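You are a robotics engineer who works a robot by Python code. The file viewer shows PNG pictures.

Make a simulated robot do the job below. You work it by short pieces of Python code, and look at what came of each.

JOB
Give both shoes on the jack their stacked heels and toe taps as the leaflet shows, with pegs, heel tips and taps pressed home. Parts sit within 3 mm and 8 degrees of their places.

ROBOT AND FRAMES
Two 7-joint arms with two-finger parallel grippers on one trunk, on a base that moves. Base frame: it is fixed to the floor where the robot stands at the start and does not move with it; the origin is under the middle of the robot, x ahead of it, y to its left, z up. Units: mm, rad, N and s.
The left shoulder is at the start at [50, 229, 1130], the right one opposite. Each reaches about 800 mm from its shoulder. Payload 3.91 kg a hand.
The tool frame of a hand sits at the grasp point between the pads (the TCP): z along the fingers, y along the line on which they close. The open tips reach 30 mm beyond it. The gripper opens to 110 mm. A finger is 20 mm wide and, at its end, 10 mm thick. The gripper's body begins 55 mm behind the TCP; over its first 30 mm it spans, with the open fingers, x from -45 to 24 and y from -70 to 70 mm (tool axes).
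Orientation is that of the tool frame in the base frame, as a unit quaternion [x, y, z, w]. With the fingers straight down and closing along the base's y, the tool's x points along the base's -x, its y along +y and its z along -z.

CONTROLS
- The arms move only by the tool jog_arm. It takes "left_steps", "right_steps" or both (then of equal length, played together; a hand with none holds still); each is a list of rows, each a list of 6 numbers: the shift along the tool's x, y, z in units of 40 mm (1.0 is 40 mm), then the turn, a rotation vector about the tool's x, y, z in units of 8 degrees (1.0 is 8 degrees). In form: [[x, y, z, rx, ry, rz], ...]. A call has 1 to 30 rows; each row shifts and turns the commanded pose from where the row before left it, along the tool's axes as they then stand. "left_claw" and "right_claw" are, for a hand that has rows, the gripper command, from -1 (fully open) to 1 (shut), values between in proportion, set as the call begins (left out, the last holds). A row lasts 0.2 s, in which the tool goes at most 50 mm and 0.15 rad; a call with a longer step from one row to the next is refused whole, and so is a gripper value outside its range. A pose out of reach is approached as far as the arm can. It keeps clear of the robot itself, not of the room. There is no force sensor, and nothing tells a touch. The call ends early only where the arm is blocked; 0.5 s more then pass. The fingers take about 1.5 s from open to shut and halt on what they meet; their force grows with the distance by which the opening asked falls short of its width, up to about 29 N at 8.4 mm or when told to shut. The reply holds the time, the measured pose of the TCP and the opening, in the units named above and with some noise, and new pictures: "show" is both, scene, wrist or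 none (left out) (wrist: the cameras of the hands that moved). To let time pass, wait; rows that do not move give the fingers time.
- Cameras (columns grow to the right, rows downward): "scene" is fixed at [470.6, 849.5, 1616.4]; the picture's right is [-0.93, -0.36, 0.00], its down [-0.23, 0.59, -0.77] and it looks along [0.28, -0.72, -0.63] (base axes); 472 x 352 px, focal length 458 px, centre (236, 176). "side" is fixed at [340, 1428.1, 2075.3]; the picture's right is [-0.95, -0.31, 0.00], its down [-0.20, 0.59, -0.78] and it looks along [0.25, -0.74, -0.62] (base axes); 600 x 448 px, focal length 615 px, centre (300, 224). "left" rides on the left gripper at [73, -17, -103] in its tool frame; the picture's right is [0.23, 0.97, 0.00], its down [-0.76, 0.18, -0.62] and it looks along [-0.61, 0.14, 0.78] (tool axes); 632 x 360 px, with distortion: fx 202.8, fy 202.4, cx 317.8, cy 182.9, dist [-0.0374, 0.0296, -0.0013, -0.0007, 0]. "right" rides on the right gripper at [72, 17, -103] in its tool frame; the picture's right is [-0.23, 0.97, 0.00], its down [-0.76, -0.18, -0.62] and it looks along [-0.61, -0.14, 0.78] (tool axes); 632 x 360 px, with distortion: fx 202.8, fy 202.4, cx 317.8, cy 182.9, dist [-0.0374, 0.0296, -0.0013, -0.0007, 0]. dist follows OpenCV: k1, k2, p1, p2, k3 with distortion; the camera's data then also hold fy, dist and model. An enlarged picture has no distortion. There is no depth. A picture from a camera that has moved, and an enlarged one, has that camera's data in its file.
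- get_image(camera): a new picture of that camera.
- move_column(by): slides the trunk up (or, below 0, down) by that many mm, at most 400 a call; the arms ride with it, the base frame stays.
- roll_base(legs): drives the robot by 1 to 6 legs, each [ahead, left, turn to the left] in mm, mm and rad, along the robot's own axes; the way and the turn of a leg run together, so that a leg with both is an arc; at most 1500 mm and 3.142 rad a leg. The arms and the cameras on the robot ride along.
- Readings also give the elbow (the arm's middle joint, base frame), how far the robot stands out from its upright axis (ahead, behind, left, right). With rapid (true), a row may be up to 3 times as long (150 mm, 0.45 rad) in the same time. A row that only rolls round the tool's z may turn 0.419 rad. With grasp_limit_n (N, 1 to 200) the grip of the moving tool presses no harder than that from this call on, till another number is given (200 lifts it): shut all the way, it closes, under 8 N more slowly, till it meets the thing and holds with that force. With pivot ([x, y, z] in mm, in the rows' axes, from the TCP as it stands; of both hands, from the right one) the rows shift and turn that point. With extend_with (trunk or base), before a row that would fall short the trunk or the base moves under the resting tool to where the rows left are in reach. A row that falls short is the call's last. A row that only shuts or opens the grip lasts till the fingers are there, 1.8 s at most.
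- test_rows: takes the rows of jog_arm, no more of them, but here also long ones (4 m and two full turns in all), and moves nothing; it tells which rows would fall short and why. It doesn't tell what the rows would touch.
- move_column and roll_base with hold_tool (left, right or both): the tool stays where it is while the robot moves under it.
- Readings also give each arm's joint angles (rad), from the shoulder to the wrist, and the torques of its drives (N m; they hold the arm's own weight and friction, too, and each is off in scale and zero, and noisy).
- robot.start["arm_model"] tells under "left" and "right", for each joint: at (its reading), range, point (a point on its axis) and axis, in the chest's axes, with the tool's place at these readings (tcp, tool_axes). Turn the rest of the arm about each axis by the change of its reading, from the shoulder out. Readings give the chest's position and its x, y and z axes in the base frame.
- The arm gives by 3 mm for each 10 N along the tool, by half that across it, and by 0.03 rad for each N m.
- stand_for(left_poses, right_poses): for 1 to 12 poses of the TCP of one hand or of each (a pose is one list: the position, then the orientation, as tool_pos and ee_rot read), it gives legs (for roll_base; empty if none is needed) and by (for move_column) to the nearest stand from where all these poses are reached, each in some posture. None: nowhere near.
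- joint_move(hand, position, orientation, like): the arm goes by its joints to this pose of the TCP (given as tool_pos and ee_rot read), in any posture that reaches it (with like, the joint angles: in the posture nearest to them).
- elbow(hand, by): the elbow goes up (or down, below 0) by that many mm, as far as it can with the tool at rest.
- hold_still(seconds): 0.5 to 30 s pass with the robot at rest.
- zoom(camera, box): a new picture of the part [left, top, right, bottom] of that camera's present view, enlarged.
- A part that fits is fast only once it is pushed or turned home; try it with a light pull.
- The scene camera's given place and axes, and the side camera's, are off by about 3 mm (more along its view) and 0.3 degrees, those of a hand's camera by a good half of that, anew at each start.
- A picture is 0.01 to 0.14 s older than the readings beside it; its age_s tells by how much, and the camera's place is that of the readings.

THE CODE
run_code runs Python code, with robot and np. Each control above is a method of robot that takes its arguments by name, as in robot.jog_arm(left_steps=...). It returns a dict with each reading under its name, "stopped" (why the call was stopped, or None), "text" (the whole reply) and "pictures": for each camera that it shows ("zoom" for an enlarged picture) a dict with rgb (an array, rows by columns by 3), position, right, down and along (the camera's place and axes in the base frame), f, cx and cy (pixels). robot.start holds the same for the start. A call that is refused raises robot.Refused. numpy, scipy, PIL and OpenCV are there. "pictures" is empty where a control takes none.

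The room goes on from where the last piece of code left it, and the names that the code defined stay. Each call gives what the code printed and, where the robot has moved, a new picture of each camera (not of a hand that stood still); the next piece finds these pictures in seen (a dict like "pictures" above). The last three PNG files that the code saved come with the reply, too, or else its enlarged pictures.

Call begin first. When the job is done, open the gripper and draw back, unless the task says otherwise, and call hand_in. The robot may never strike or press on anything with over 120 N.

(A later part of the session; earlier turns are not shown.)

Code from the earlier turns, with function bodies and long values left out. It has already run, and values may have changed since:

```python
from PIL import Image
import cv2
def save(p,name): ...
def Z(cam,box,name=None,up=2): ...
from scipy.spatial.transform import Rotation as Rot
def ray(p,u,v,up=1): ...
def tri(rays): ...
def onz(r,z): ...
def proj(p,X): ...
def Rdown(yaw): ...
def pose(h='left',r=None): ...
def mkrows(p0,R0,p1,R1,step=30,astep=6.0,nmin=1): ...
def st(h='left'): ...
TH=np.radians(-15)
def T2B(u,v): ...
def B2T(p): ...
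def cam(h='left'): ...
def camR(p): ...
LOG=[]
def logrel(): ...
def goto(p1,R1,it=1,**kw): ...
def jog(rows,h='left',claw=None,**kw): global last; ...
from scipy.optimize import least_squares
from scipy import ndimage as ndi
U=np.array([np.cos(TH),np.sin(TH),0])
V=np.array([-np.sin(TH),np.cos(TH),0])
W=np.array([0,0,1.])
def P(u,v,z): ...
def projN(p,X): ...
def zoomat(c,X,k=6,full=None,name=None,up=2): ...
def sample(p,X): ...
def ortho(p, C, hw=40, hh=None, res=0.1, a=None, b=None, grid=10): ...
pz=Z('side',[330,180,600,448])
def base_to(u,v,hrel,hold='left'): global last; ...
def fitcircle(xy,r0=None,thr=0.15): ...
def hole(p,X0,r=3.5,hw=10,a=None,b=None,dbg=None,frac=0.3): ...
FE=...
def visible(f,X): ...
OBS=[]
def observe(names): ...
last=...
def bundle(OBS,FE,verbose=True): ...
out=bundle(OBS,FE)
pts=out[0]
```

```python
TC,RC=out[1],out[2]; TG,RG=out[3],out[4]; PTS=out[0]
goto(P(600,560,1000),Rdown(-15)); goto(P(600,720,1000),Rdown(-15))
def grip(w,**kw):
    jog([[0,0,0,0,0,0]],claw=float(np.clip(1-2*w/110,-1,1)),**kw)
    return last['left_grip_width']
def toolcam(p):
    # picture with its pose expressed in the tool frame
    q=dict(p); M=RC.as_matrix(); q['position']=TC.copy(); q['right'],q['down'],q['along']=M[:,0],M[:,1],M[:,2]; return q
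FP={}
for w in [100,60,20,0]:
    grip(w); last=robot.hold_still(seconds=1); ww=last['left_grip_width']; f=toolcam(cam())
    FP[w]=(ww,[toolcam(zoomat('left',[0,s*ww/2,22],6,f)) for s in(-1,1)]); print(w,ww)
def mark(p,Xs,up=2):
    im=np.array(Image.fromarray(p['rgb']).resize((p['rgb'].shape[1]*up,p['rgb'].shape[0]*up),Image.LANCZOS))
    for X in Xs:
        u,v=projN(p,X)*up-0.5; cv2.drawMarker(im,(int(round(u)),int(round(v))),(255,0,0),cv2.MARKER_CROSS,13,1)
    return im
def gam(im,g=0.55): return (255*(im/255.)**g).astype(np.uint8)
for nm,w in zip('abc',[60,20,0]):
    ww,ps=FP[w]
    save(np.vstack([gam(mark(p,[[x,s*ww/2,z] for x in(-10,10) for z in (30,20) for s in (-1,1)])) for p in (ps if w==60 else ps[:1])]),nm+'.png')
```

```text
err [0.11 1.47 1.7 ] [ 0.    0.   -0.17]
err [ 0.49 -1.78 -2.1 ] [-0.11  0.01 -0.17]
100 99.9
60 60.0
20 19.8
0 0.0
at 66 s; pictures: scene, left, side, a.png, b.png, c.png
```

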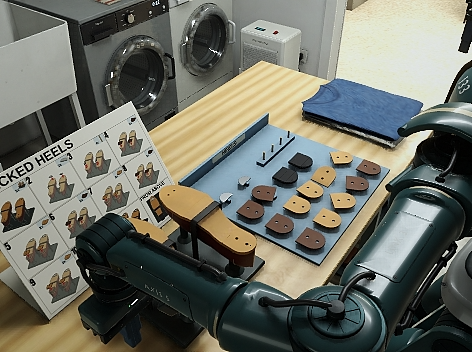

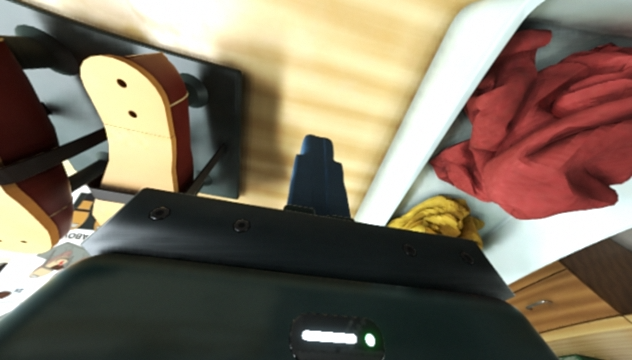

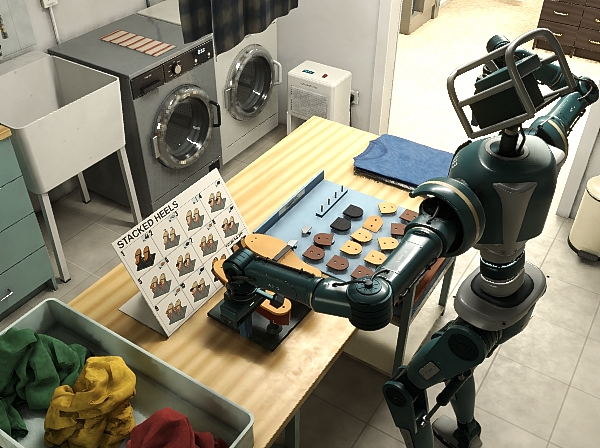

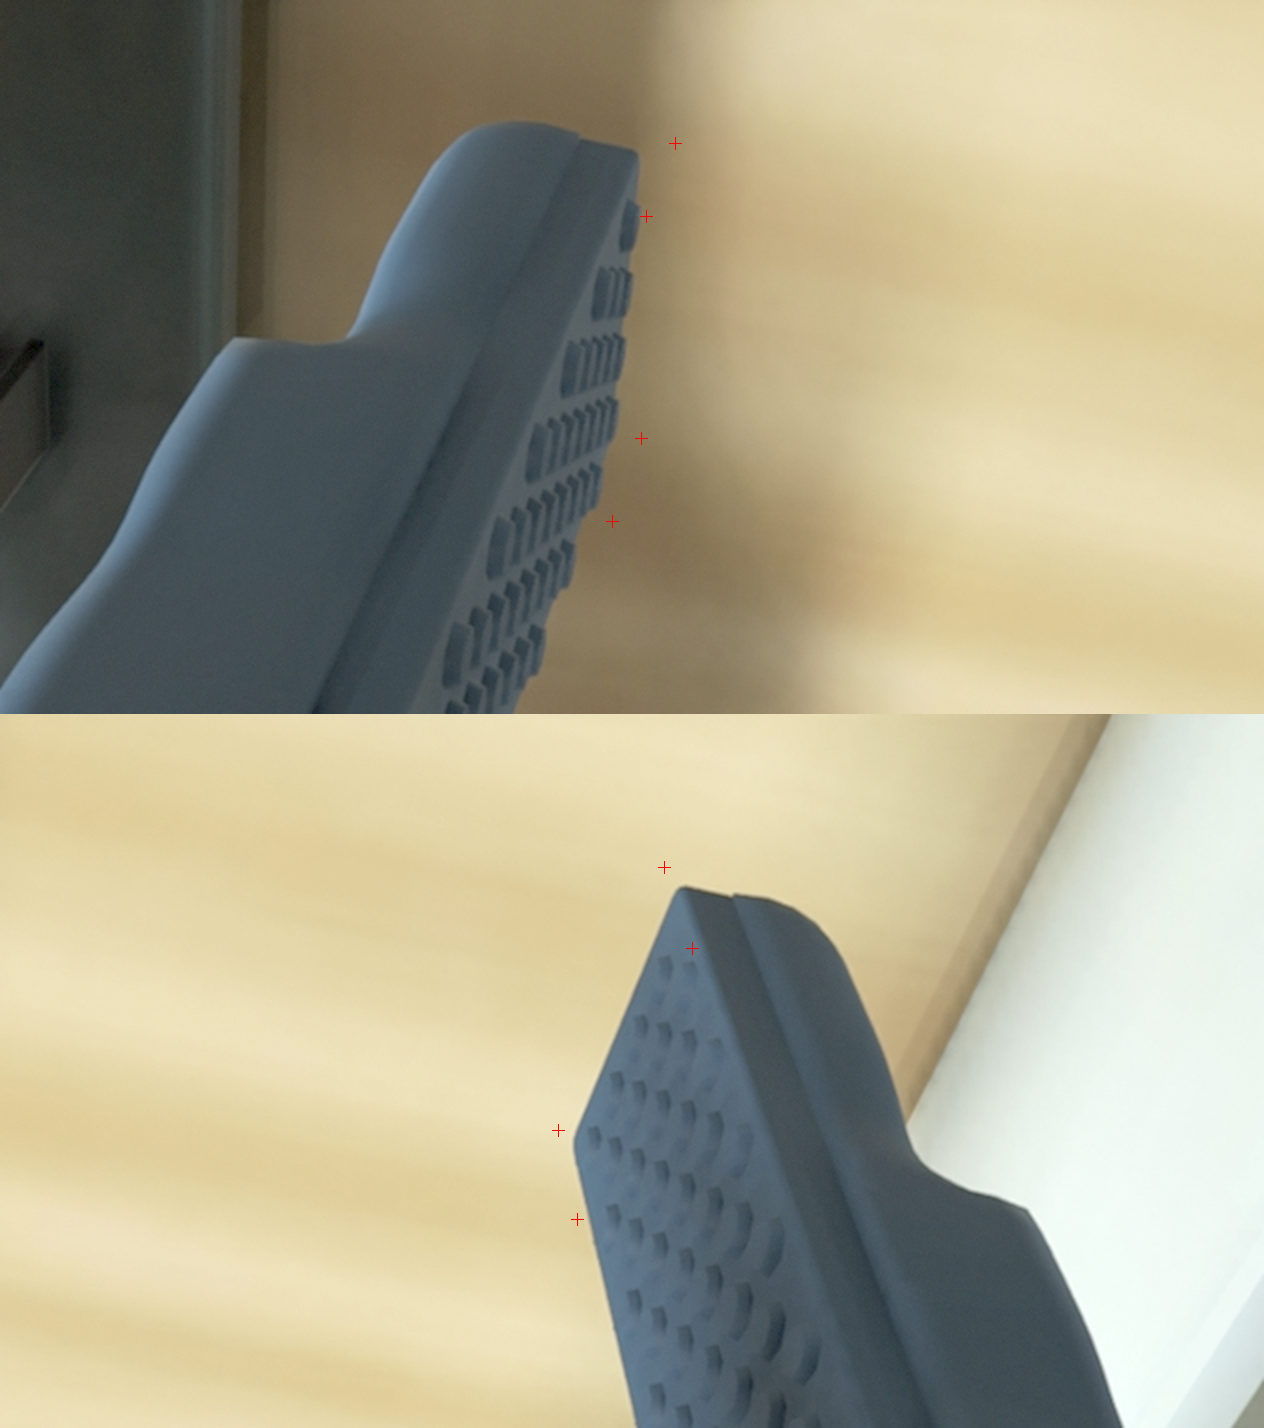

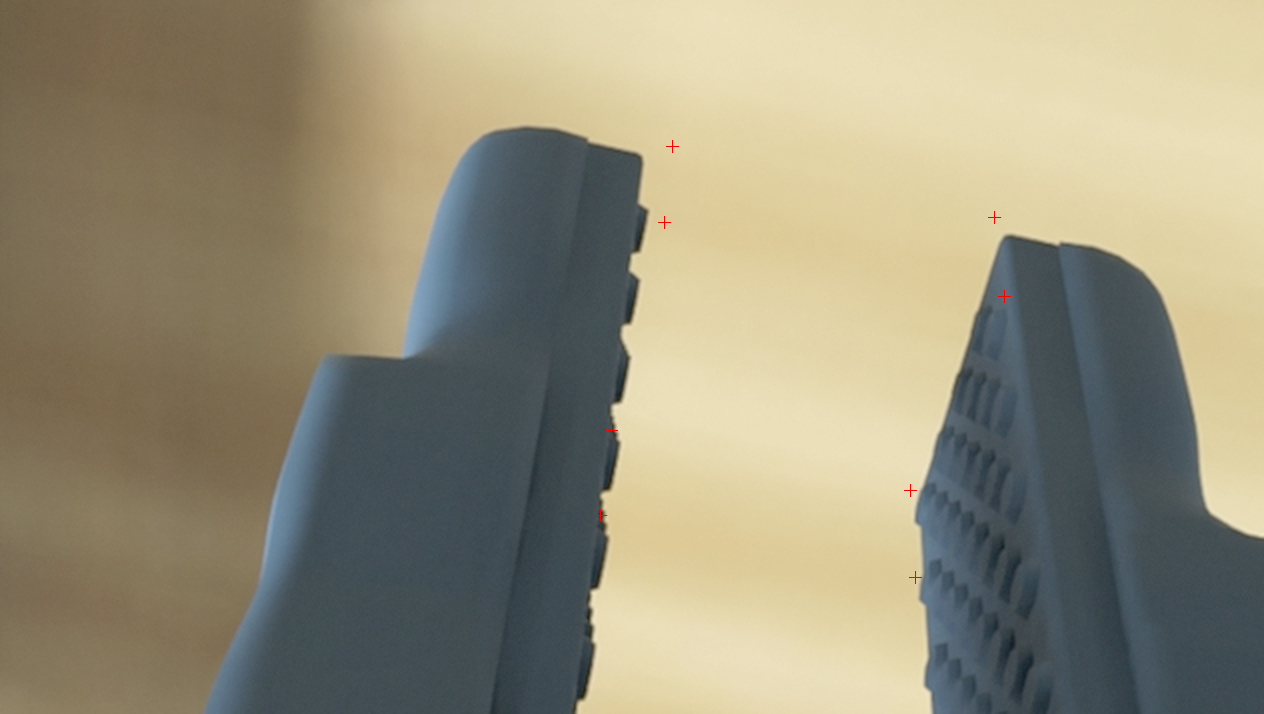

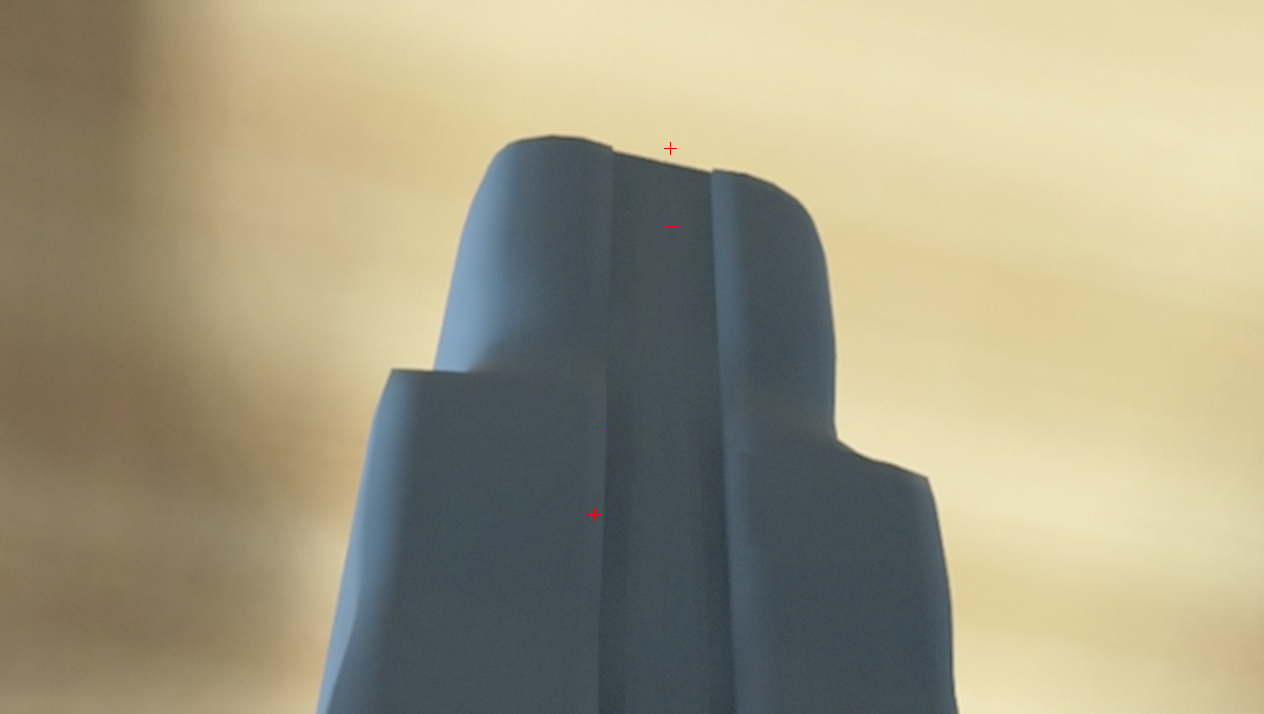

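```python
D=[(60,0,-1,579,134),(20,0,-1,587,139),(0,0,-1,612,148),(60,1,1,735,180),(20,0,1,1060,243),(0,0,1,713,170)]
def rs_(x):
    return np.concatenate([projN(FP[w][1][i],[x[0],x[1]+s*(FP[w][0]/2+x[3]),x[2]])*2-0.5-[u,v] for w,i,s,u,v in D])
s=least_squares(rs_,[10,0,30,3]); print(s.x,s.fun)
D=[(60,0,-1,638,153),(20,0,-1,642,155),(60,1,1,681,172),(20,0,1,1006,235)]
s=least_squares(rs_,[10,0,30,0]); print(s.x,s.fun)
p=FP[60][1][1]; o,d=ray(p,574,1142-714,2); t=(30+s.x[3]+s.x[1]-o[1])/d[1]; print('far corner',o+t*d)
goto(P(600,560,1020),Rdown(-15),claw=-1)
goto(P(740,330,1020),Rdown(-15)); st()
Z('left',[250,120,400,205],'a.png')
```

```text
[12.94 -1.19 22.03  3.27] [-3.1  -0.57  9.8   2.21 -6.63 -1.98  2.82  1.13 -8.42 -1.7   5.53  0.92]
[10.26 -0.61 27.25  1.1 ] [ 0.23 -1.49  0.01  0.43 -0.26  0.67  0.01  0.46]
far corner [-9.19 30.49 27.74]
err [ 1.21 -1.13  1.3 ] [ 0.23 -0.03  0.41]
err [-0.4   2.27  1.9 ] [-0.11  0.01 -0.06]
left [ 799.8  129.5 1021.9] [0.131, 0.991, -0.001, 0.0] w 109.9 q [1.539, 0.855, -1.607, 1.632, 1.55, -1.51, 0.955] elb [678.5, 403.1, 1231.0] chest [243.7, 112.1, 1238.8]
at 69 s; pictures: scene, left, side, a.png
```

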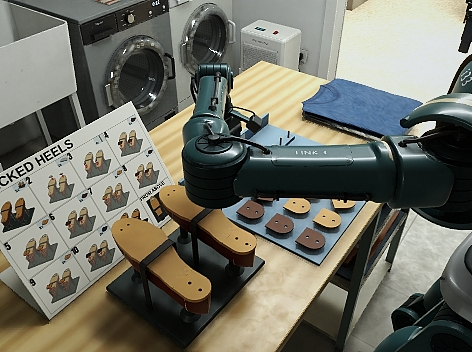

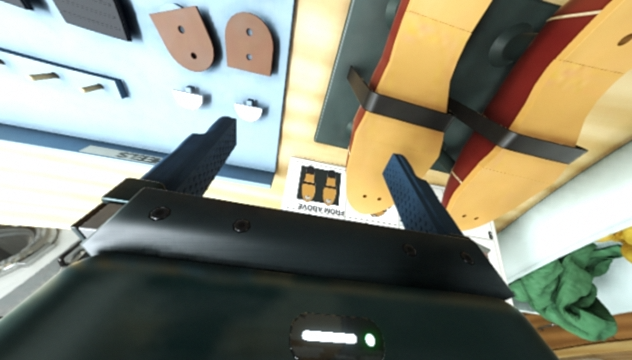

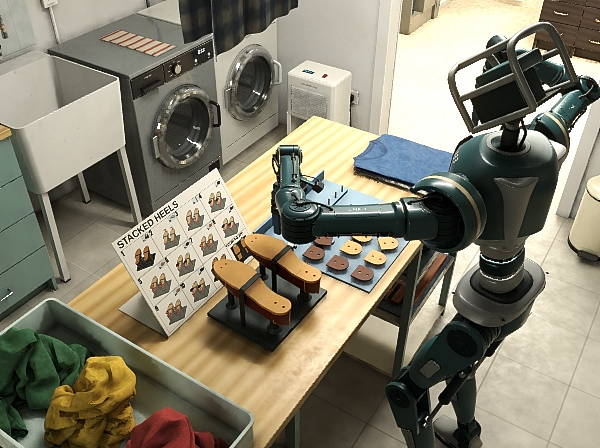

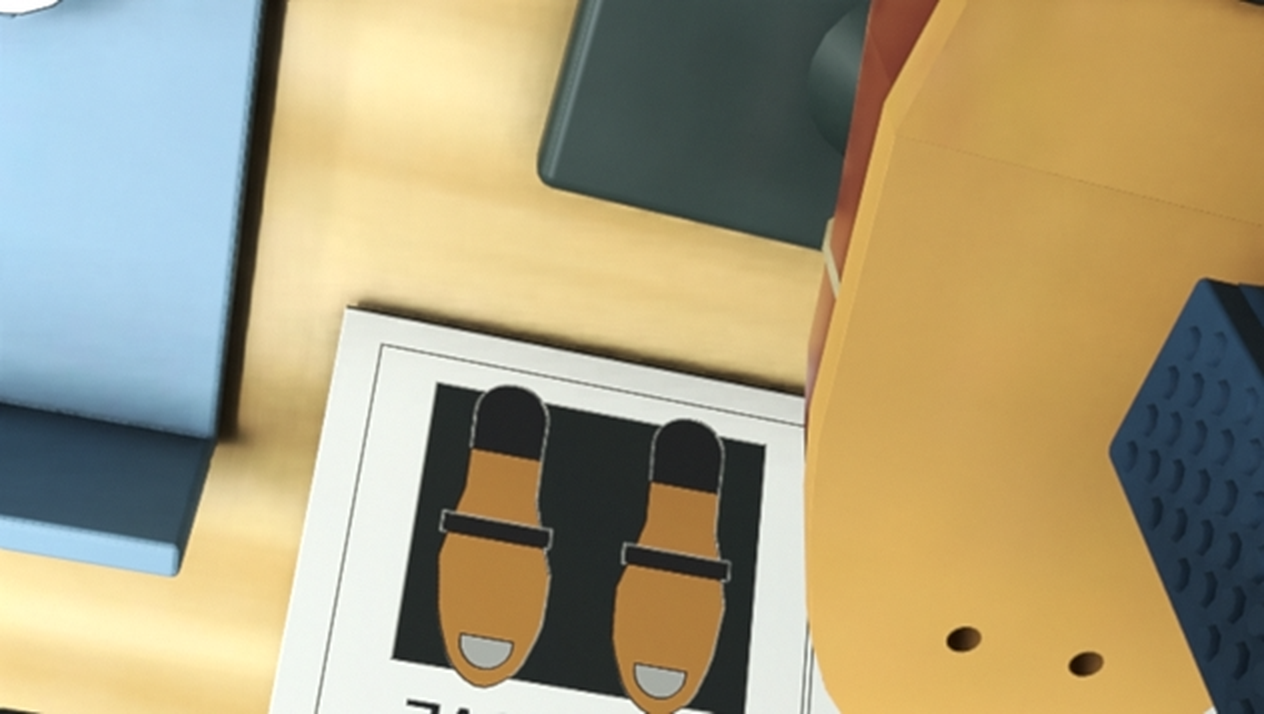

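```python
FING=np.array([0.5,-0.6,27.5])
def truecam(p):
    # replace the given camera mount by the calibrated one
    q=dict(p); Rt=camR(p)*RG.inv(); pt=p['position']-Rt.apply(TG)
    M=(Rt*RC).as_matrix(); q['position']=pt+Rt.apply(TC); q['right'],q['down'],q['along']=M[:,0],M[:,1],M[:,2]; q['tool']=(pt,Rt); return q
def tcam(): return truecam(cam())
def tz(X,k=6,f=None,name=None,up=2):
    f=f or tcam(); return truecam(zoomat('left',X,k,f,name,up))
goto(P(740,230,980),Rdown(-15))
goto(P(735,225,890),Rdown(-15)); st()
f=tcam(); A1=tz(P(775,235,828),6,f,'a.png'); A1b=tz(P(775,152,828),6,f,'b.png')
goto(P(800,190,890),Rdown(-15)); st()
f=tcam(); A2=tz(P(775,235,828),6,f,'c.png');  A2b=tz(P(775,152,828),6,f)
```

```text
err [-1.61  0.16 -1.3 ] [-0.13 -0.1  -0.06]
err [ 0.21 -1.    0.  ] [-0.11  0.01 -0.17]
left [768.4  26.1 890. ] [0.132, 0.991, -0.001, 0.0] w 109.9 q [1.321, 0.511, -1.684, 1.391, 1.395, -1.3, 1.093] elb [689.0, 306.5, 1166.5] chest [242.8, 112.3, 1234.2]
err [ 1.48 -0.67  0.4 ] [-0.07  0.36 -0.06]
left [823.4 -24.2 890.4] [0.131, 0.991, -0.001, -0.003] w 109.9 q [1.321, 0.262, -1.646, 0.913, 1.468, -1.316, 0.848] elb [678.2, 225.3, 1160.4] chest [243.2, 111.9, 1235.7]
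at 73 s; pictures: scene, left, side, a.png, b.png, c.png
```

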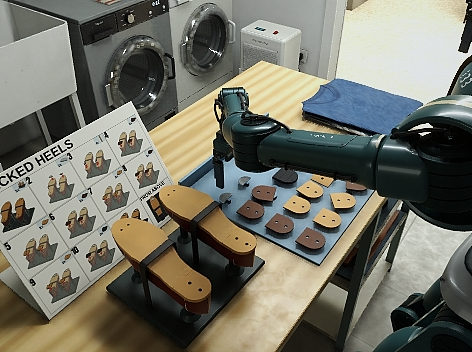

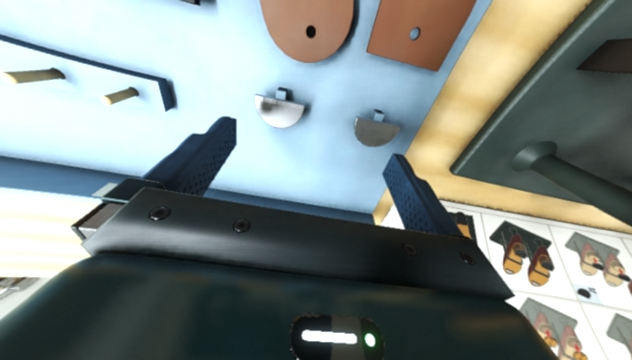

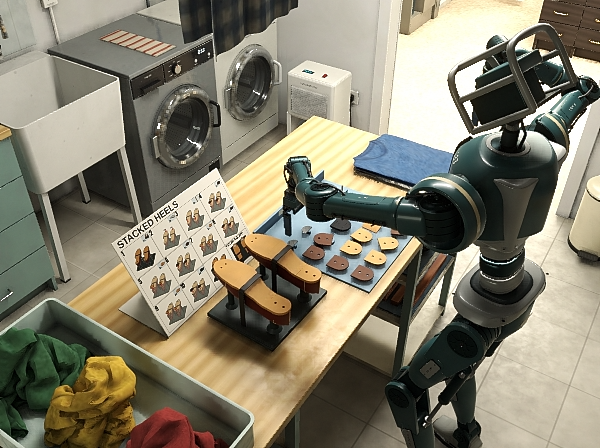

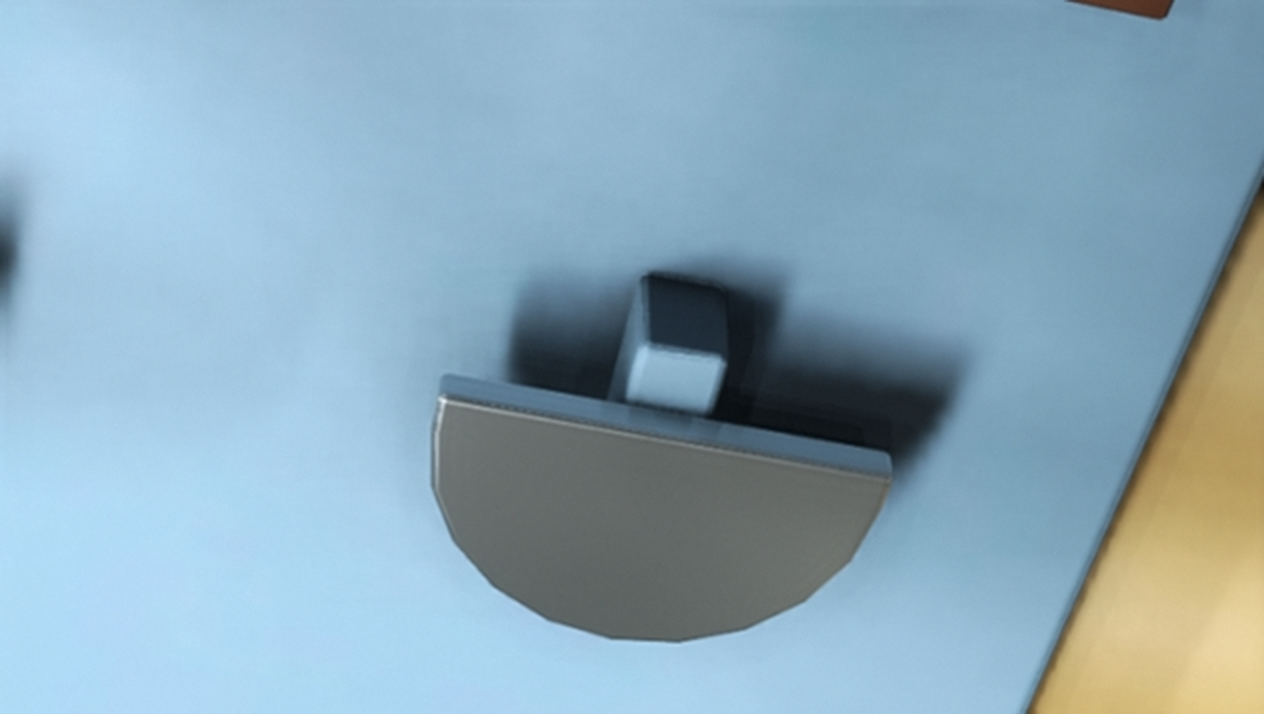

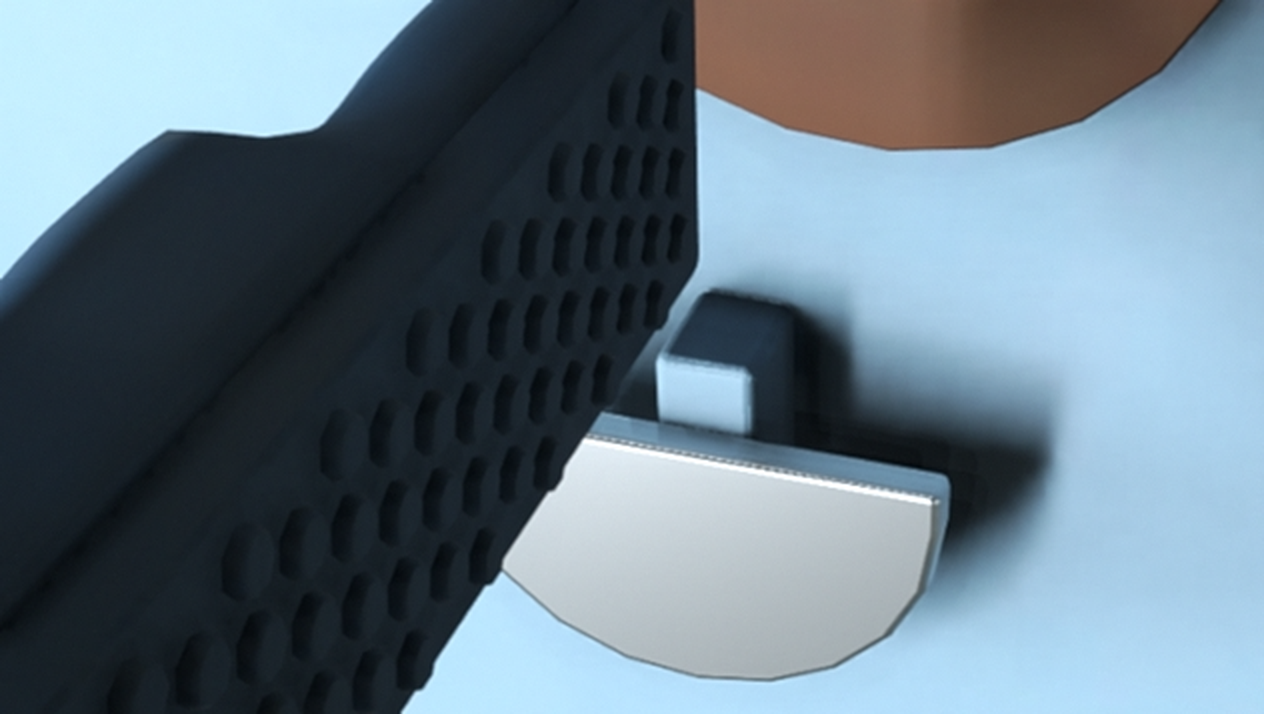

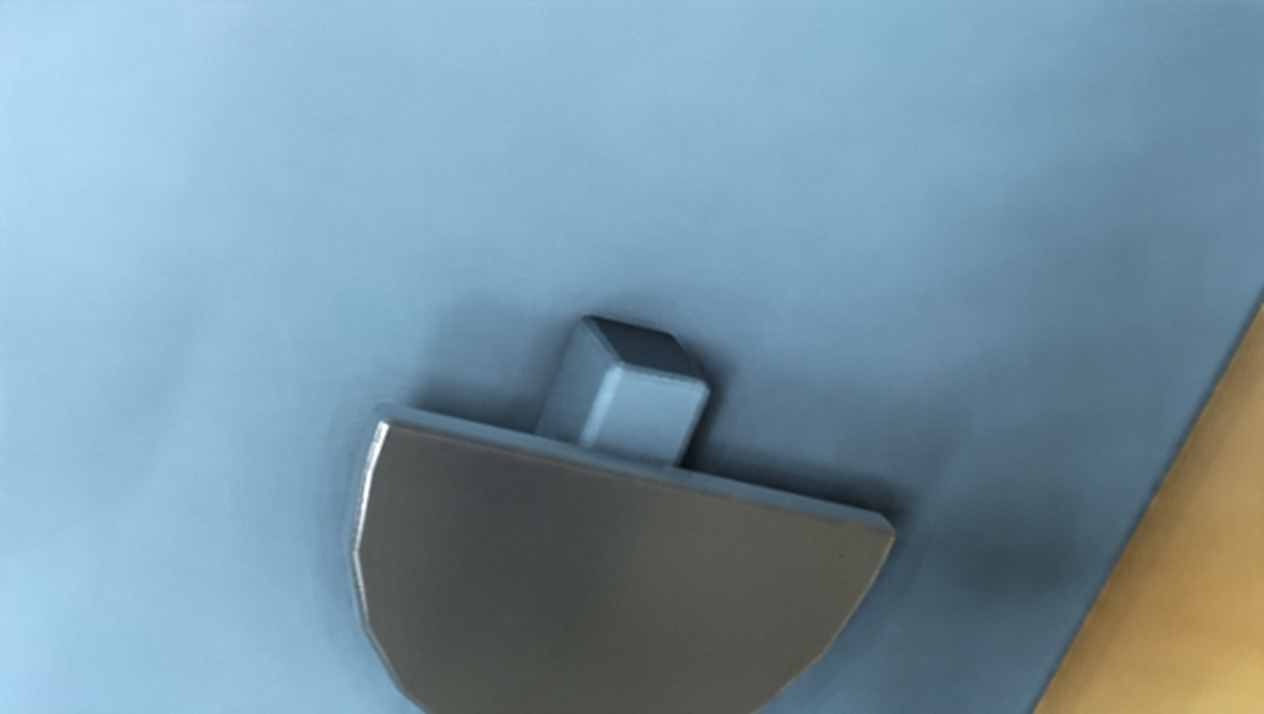

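```python
for a,b in [((443,398),(386,423)),((887,480),(893,535)),((445,374),(380,405)),((640,345),(616,364)),((724,357),(708,385)),((645,273),(586,316))]:
    X,e=tri([ray(A1,*a,2),ray(A2,*b,2)]); print(B2T(X),e)
X=tri([ray(A1,443,398,2),ray(A2,386,423,2)])[0]; zt=X[2]
C=P(780,236,zt)
save(np.hstack([ortho(A1,C,28,res=0.1,grid=5),ortho(A2,C,28,res=0.1,grid=5)]),'a.png')
goto(P(720,200,930),Rdown(-15))
Rt_=Rot.from_rotvec(V*np.radians(-32))*Rdown(-15)
print(Rt_.apply([0,0,1]),U)
p,R=pose(); print(robot.test_rows(left_steps=mkrows(p,R,P(660,200,900),Rt_))['text'])
print('cam would be',B2T(P(660,200,900)+Rt_.apply(TC)))
```

```text
[783.74 220.52 826.31] [0.07 0.07]
[782.77 259.46 827.33] [0.03 0.03]
[783.58 220.49 823.05] [0.02 0.02]
[776.87 236.09 822.98] [0.01 0.01]
[776.98 243.54 822.14] [0.01 0.01]
[777.17 236.65 811.01] [0.04 0.04]
err [-1.63  0.96  0.2 ] [-0.14 -0.21  0.3 ]
[ 0.51 -0.14 -0.85] [ 0.97 -0.26  0.  ]
every row is in reach
cam would be [545.22 184.42 949.85]
at 74 s; pictures: scene, left, side, a.png
```

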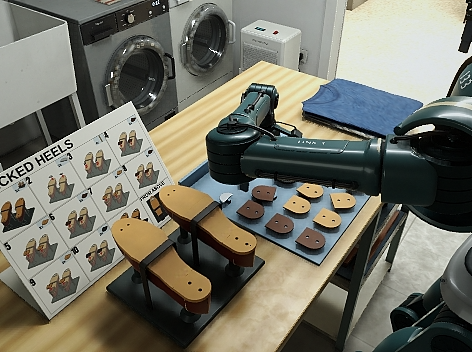

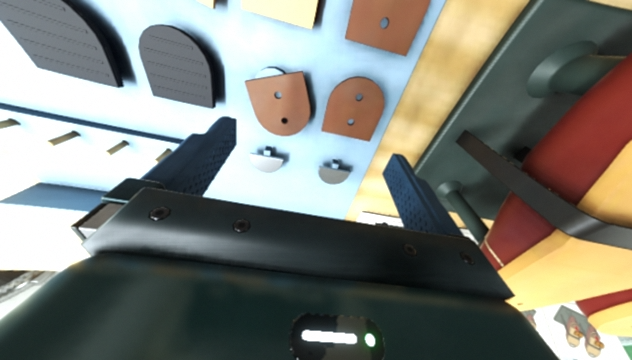

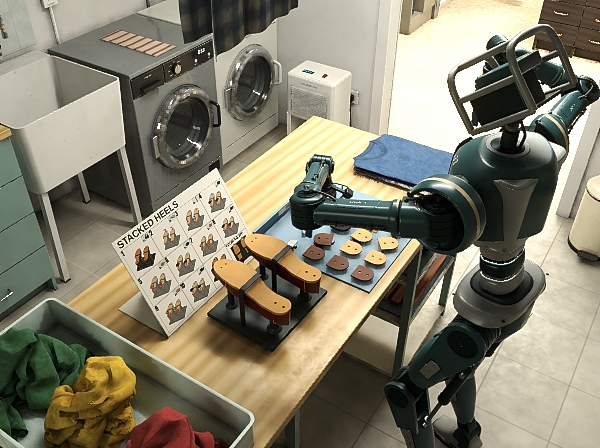

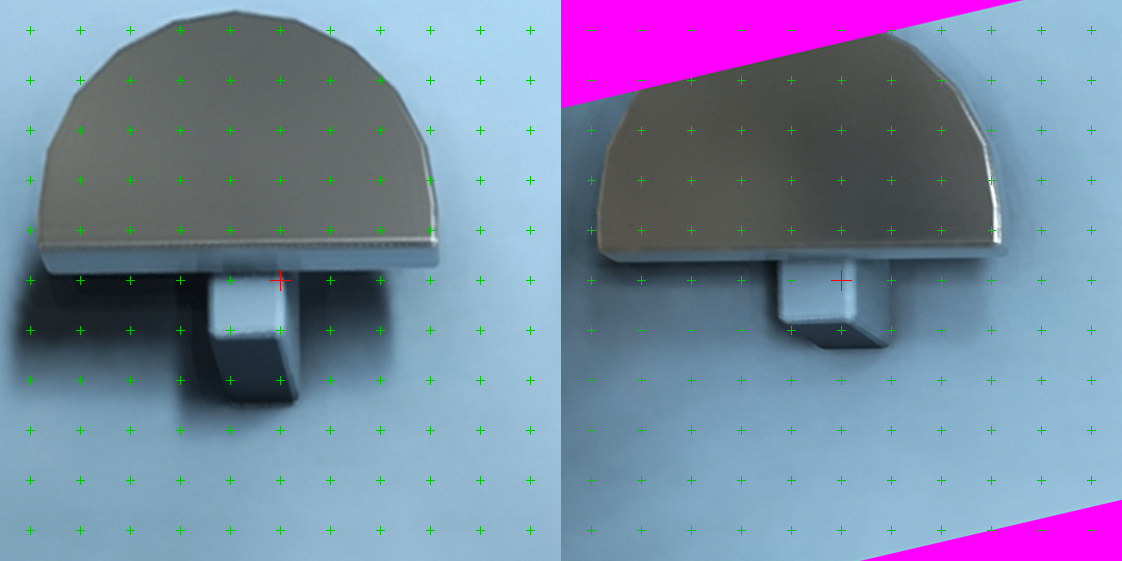

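```python
Rt_=Rot.from_rotvec(V*np.radians(-40))*Rdown(-15)
goto(P(700,205,930),Rt_)
goto(P(700,215,880),Rt_); st()
f=tcam(); print(B2T(f['position']))
B1=tz(P(790,240,822),6,f,'a.png'); B1b=tz(P(790,157,822),6,f,'b.png')
```

```text
err [ 1.59  0.76 -0.8 ] [ 0.04 -0.13 -0.27]
err [-2.09 -1.    1.5 ] [-0.01 -0.08  0.21]
left [729.7  25.5 881.5] [0.121, 0.932, -0.044, 0.34] w 109.9 q [1.279, 0.555, -1.941, 1.885, 0.417, -1.316, 1.888] elb [685.3, 318.9, 1149.6] chest [243.8, 112.0, 1236.3]
[577.41 198.78 913.72]
at 77 s; pictures: scene, left, side, a.png, b.png
```

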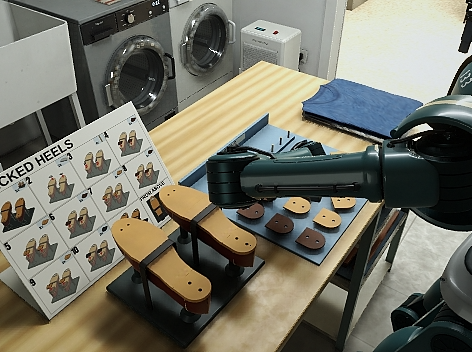

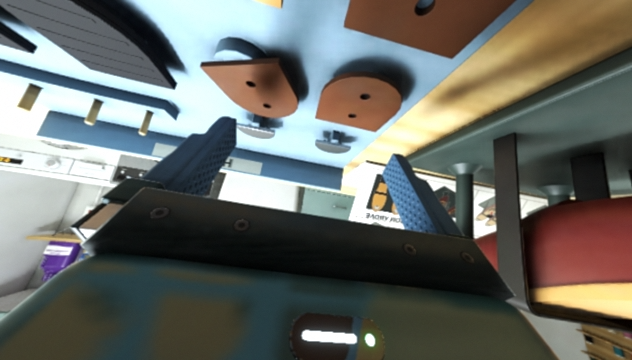

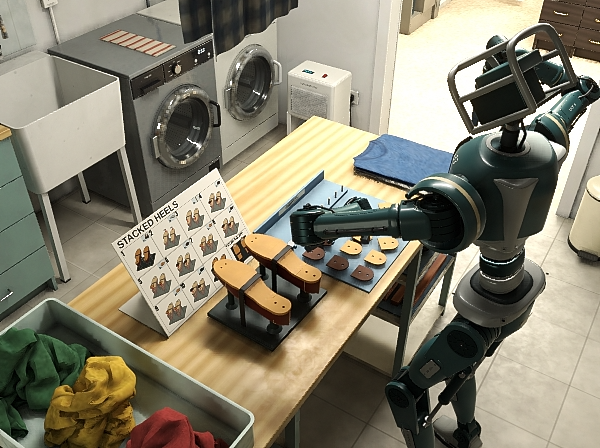

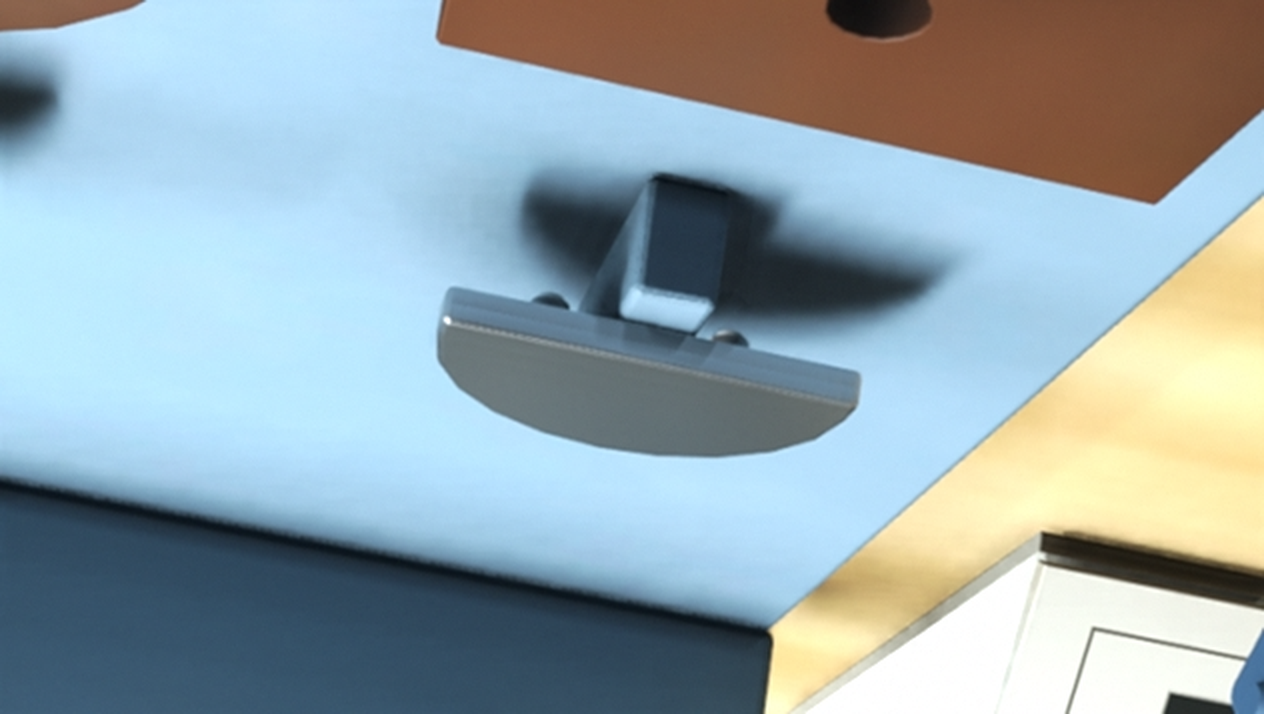

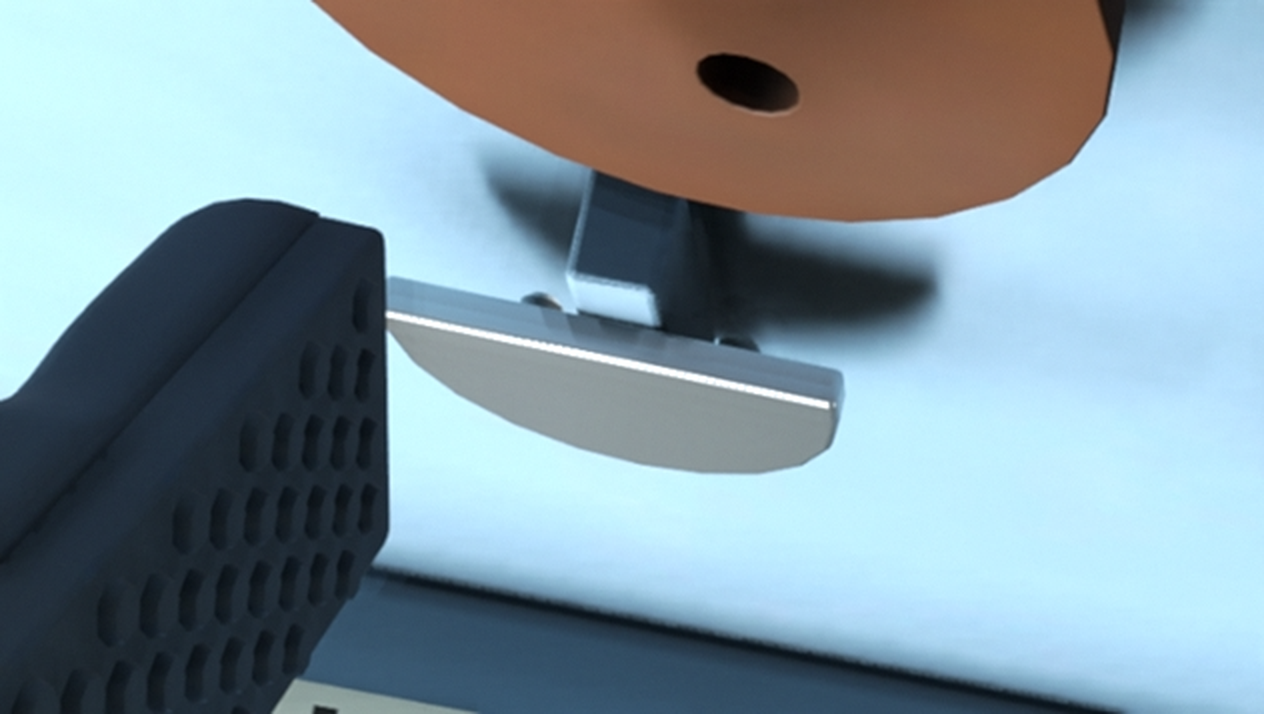

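```python
goto(P(700,215,895),Rt_)
goto(P(700,105,890),Rt_)
goto(P(700,105,876),Rt_); st()
f=tcam(); print(B2T(f['position']))
B2=tz(P(790,240,822),6,f,'a.png'); B2b=tz(P(790,157,822),6,f,'b.png'); B2c=tz(P(800,20,835),6,f,'c.png')
```

```text
err [ 2.21  1.8  -0.7 ] [-0.01 -0.08  0.21]
err [-1.92 -0.55 -1.4 ] [ 0.06  0.38 -0.15]
err [0.68 0.65 2.  ] [ 0.04 -0.13 -0.27]
left [704.  -79.1 878. ] [0.125, 0.931, -0.045, 0.34] w 109.9 q [1.251, 0.225, -1.876, 1.613, 0.513, -1.374, 1.871] elb [670.5, 219.9, 1130.8] chest [243.2, 111.4, 1233.0]
[581.58  89.41 909.72]
at 79 s; pictures: scene, left, side, a.png, b.png, c.png
```

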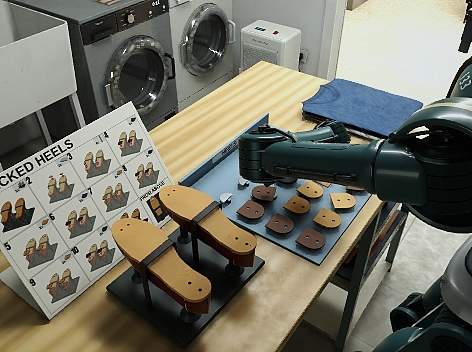

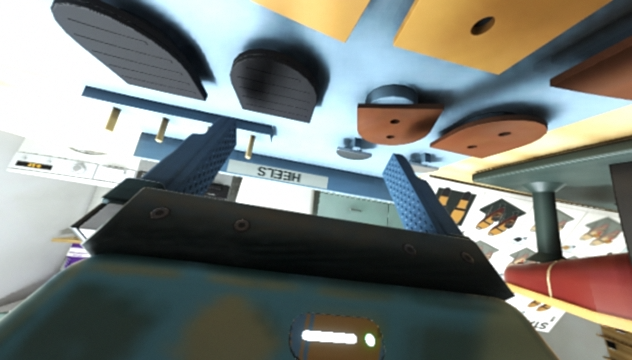

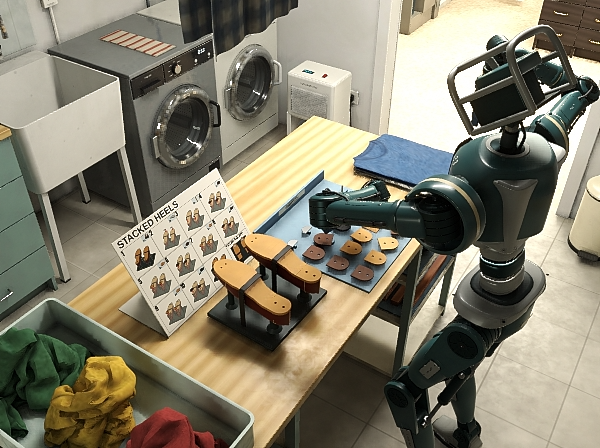

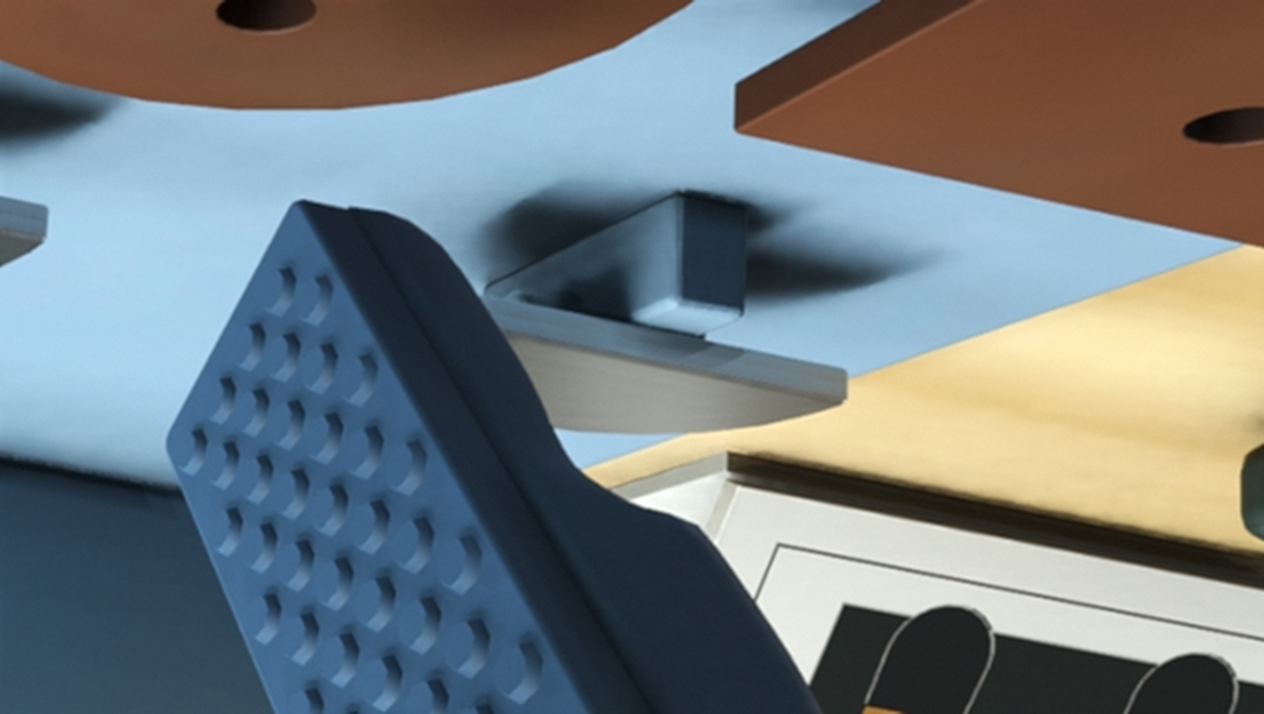

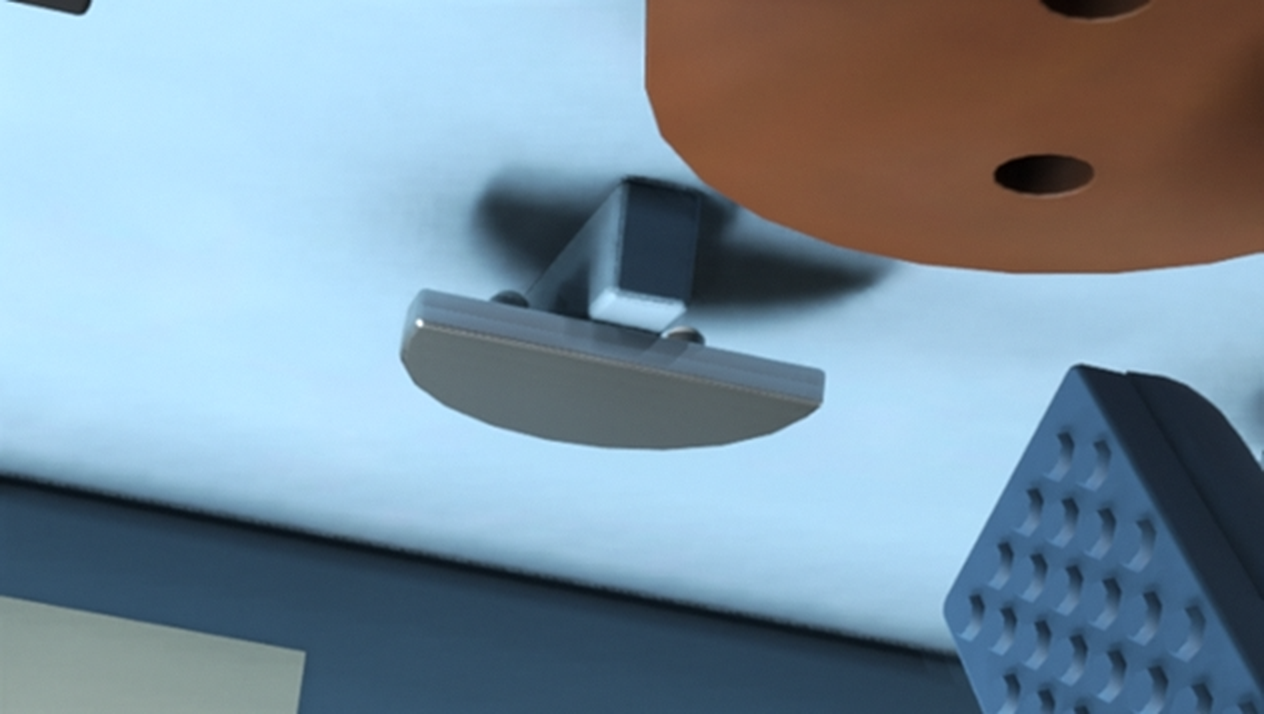

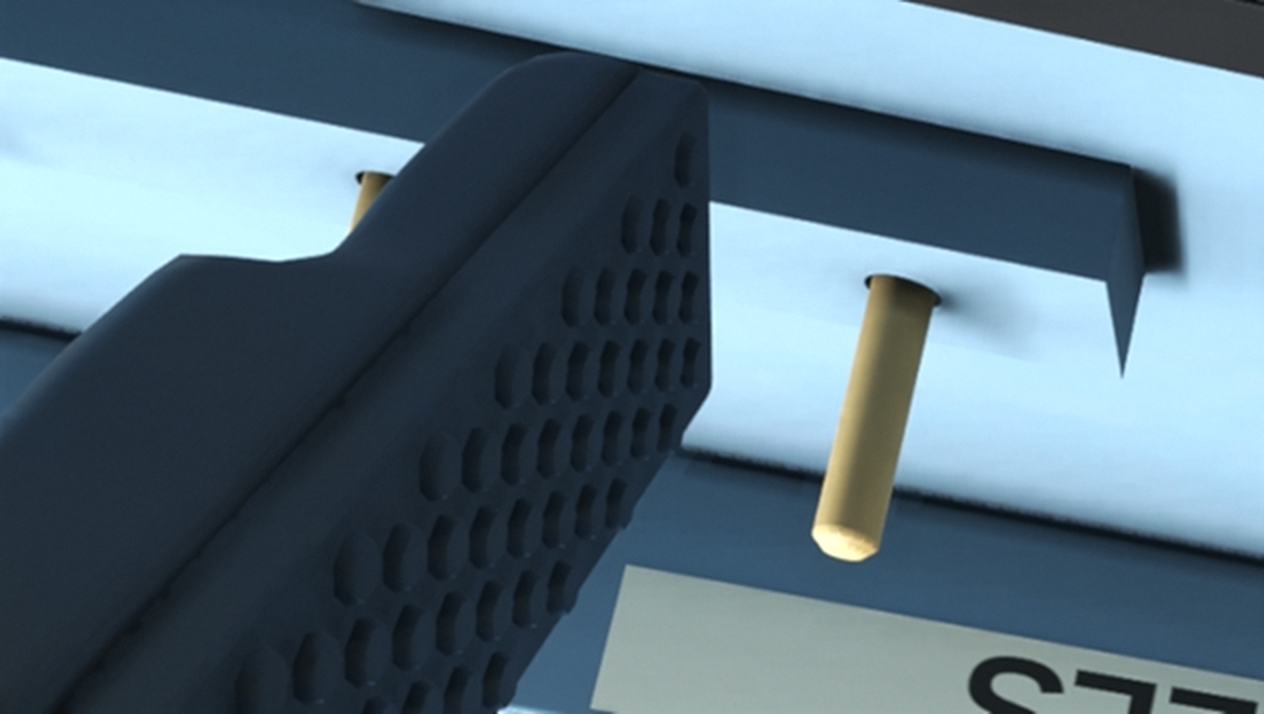

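```python
ims=[]
for p,v in [(B1,240),(B2,240),(B1b,157),(B2b,157)]:
    C=P(783.3,v,823); o=B2T(p['position']); print(o,(v-o[1])/(783.3-o[0]),(o[2]-823)/(783.3-o[0]))
    ims.append(gam(ortho(p,C,25,7,res=0.04,a=W,b=V,grid=5),0.7))
save(np.vstack(ims),'a.png')
```

```text
[577.41 198.78 913.72] 0.20022271961689486 0.44063535929579106
[581.58  89.41 909.72] 0.7465156798696676 0.42991076331021394
[577.41 198.78 913.72] -0.2029121851097011 0.44063535929579106
[581.58  89.41 909.72] 0.33505968946162346 0.42991076331021394
at 79 s; pictures: a.png
```

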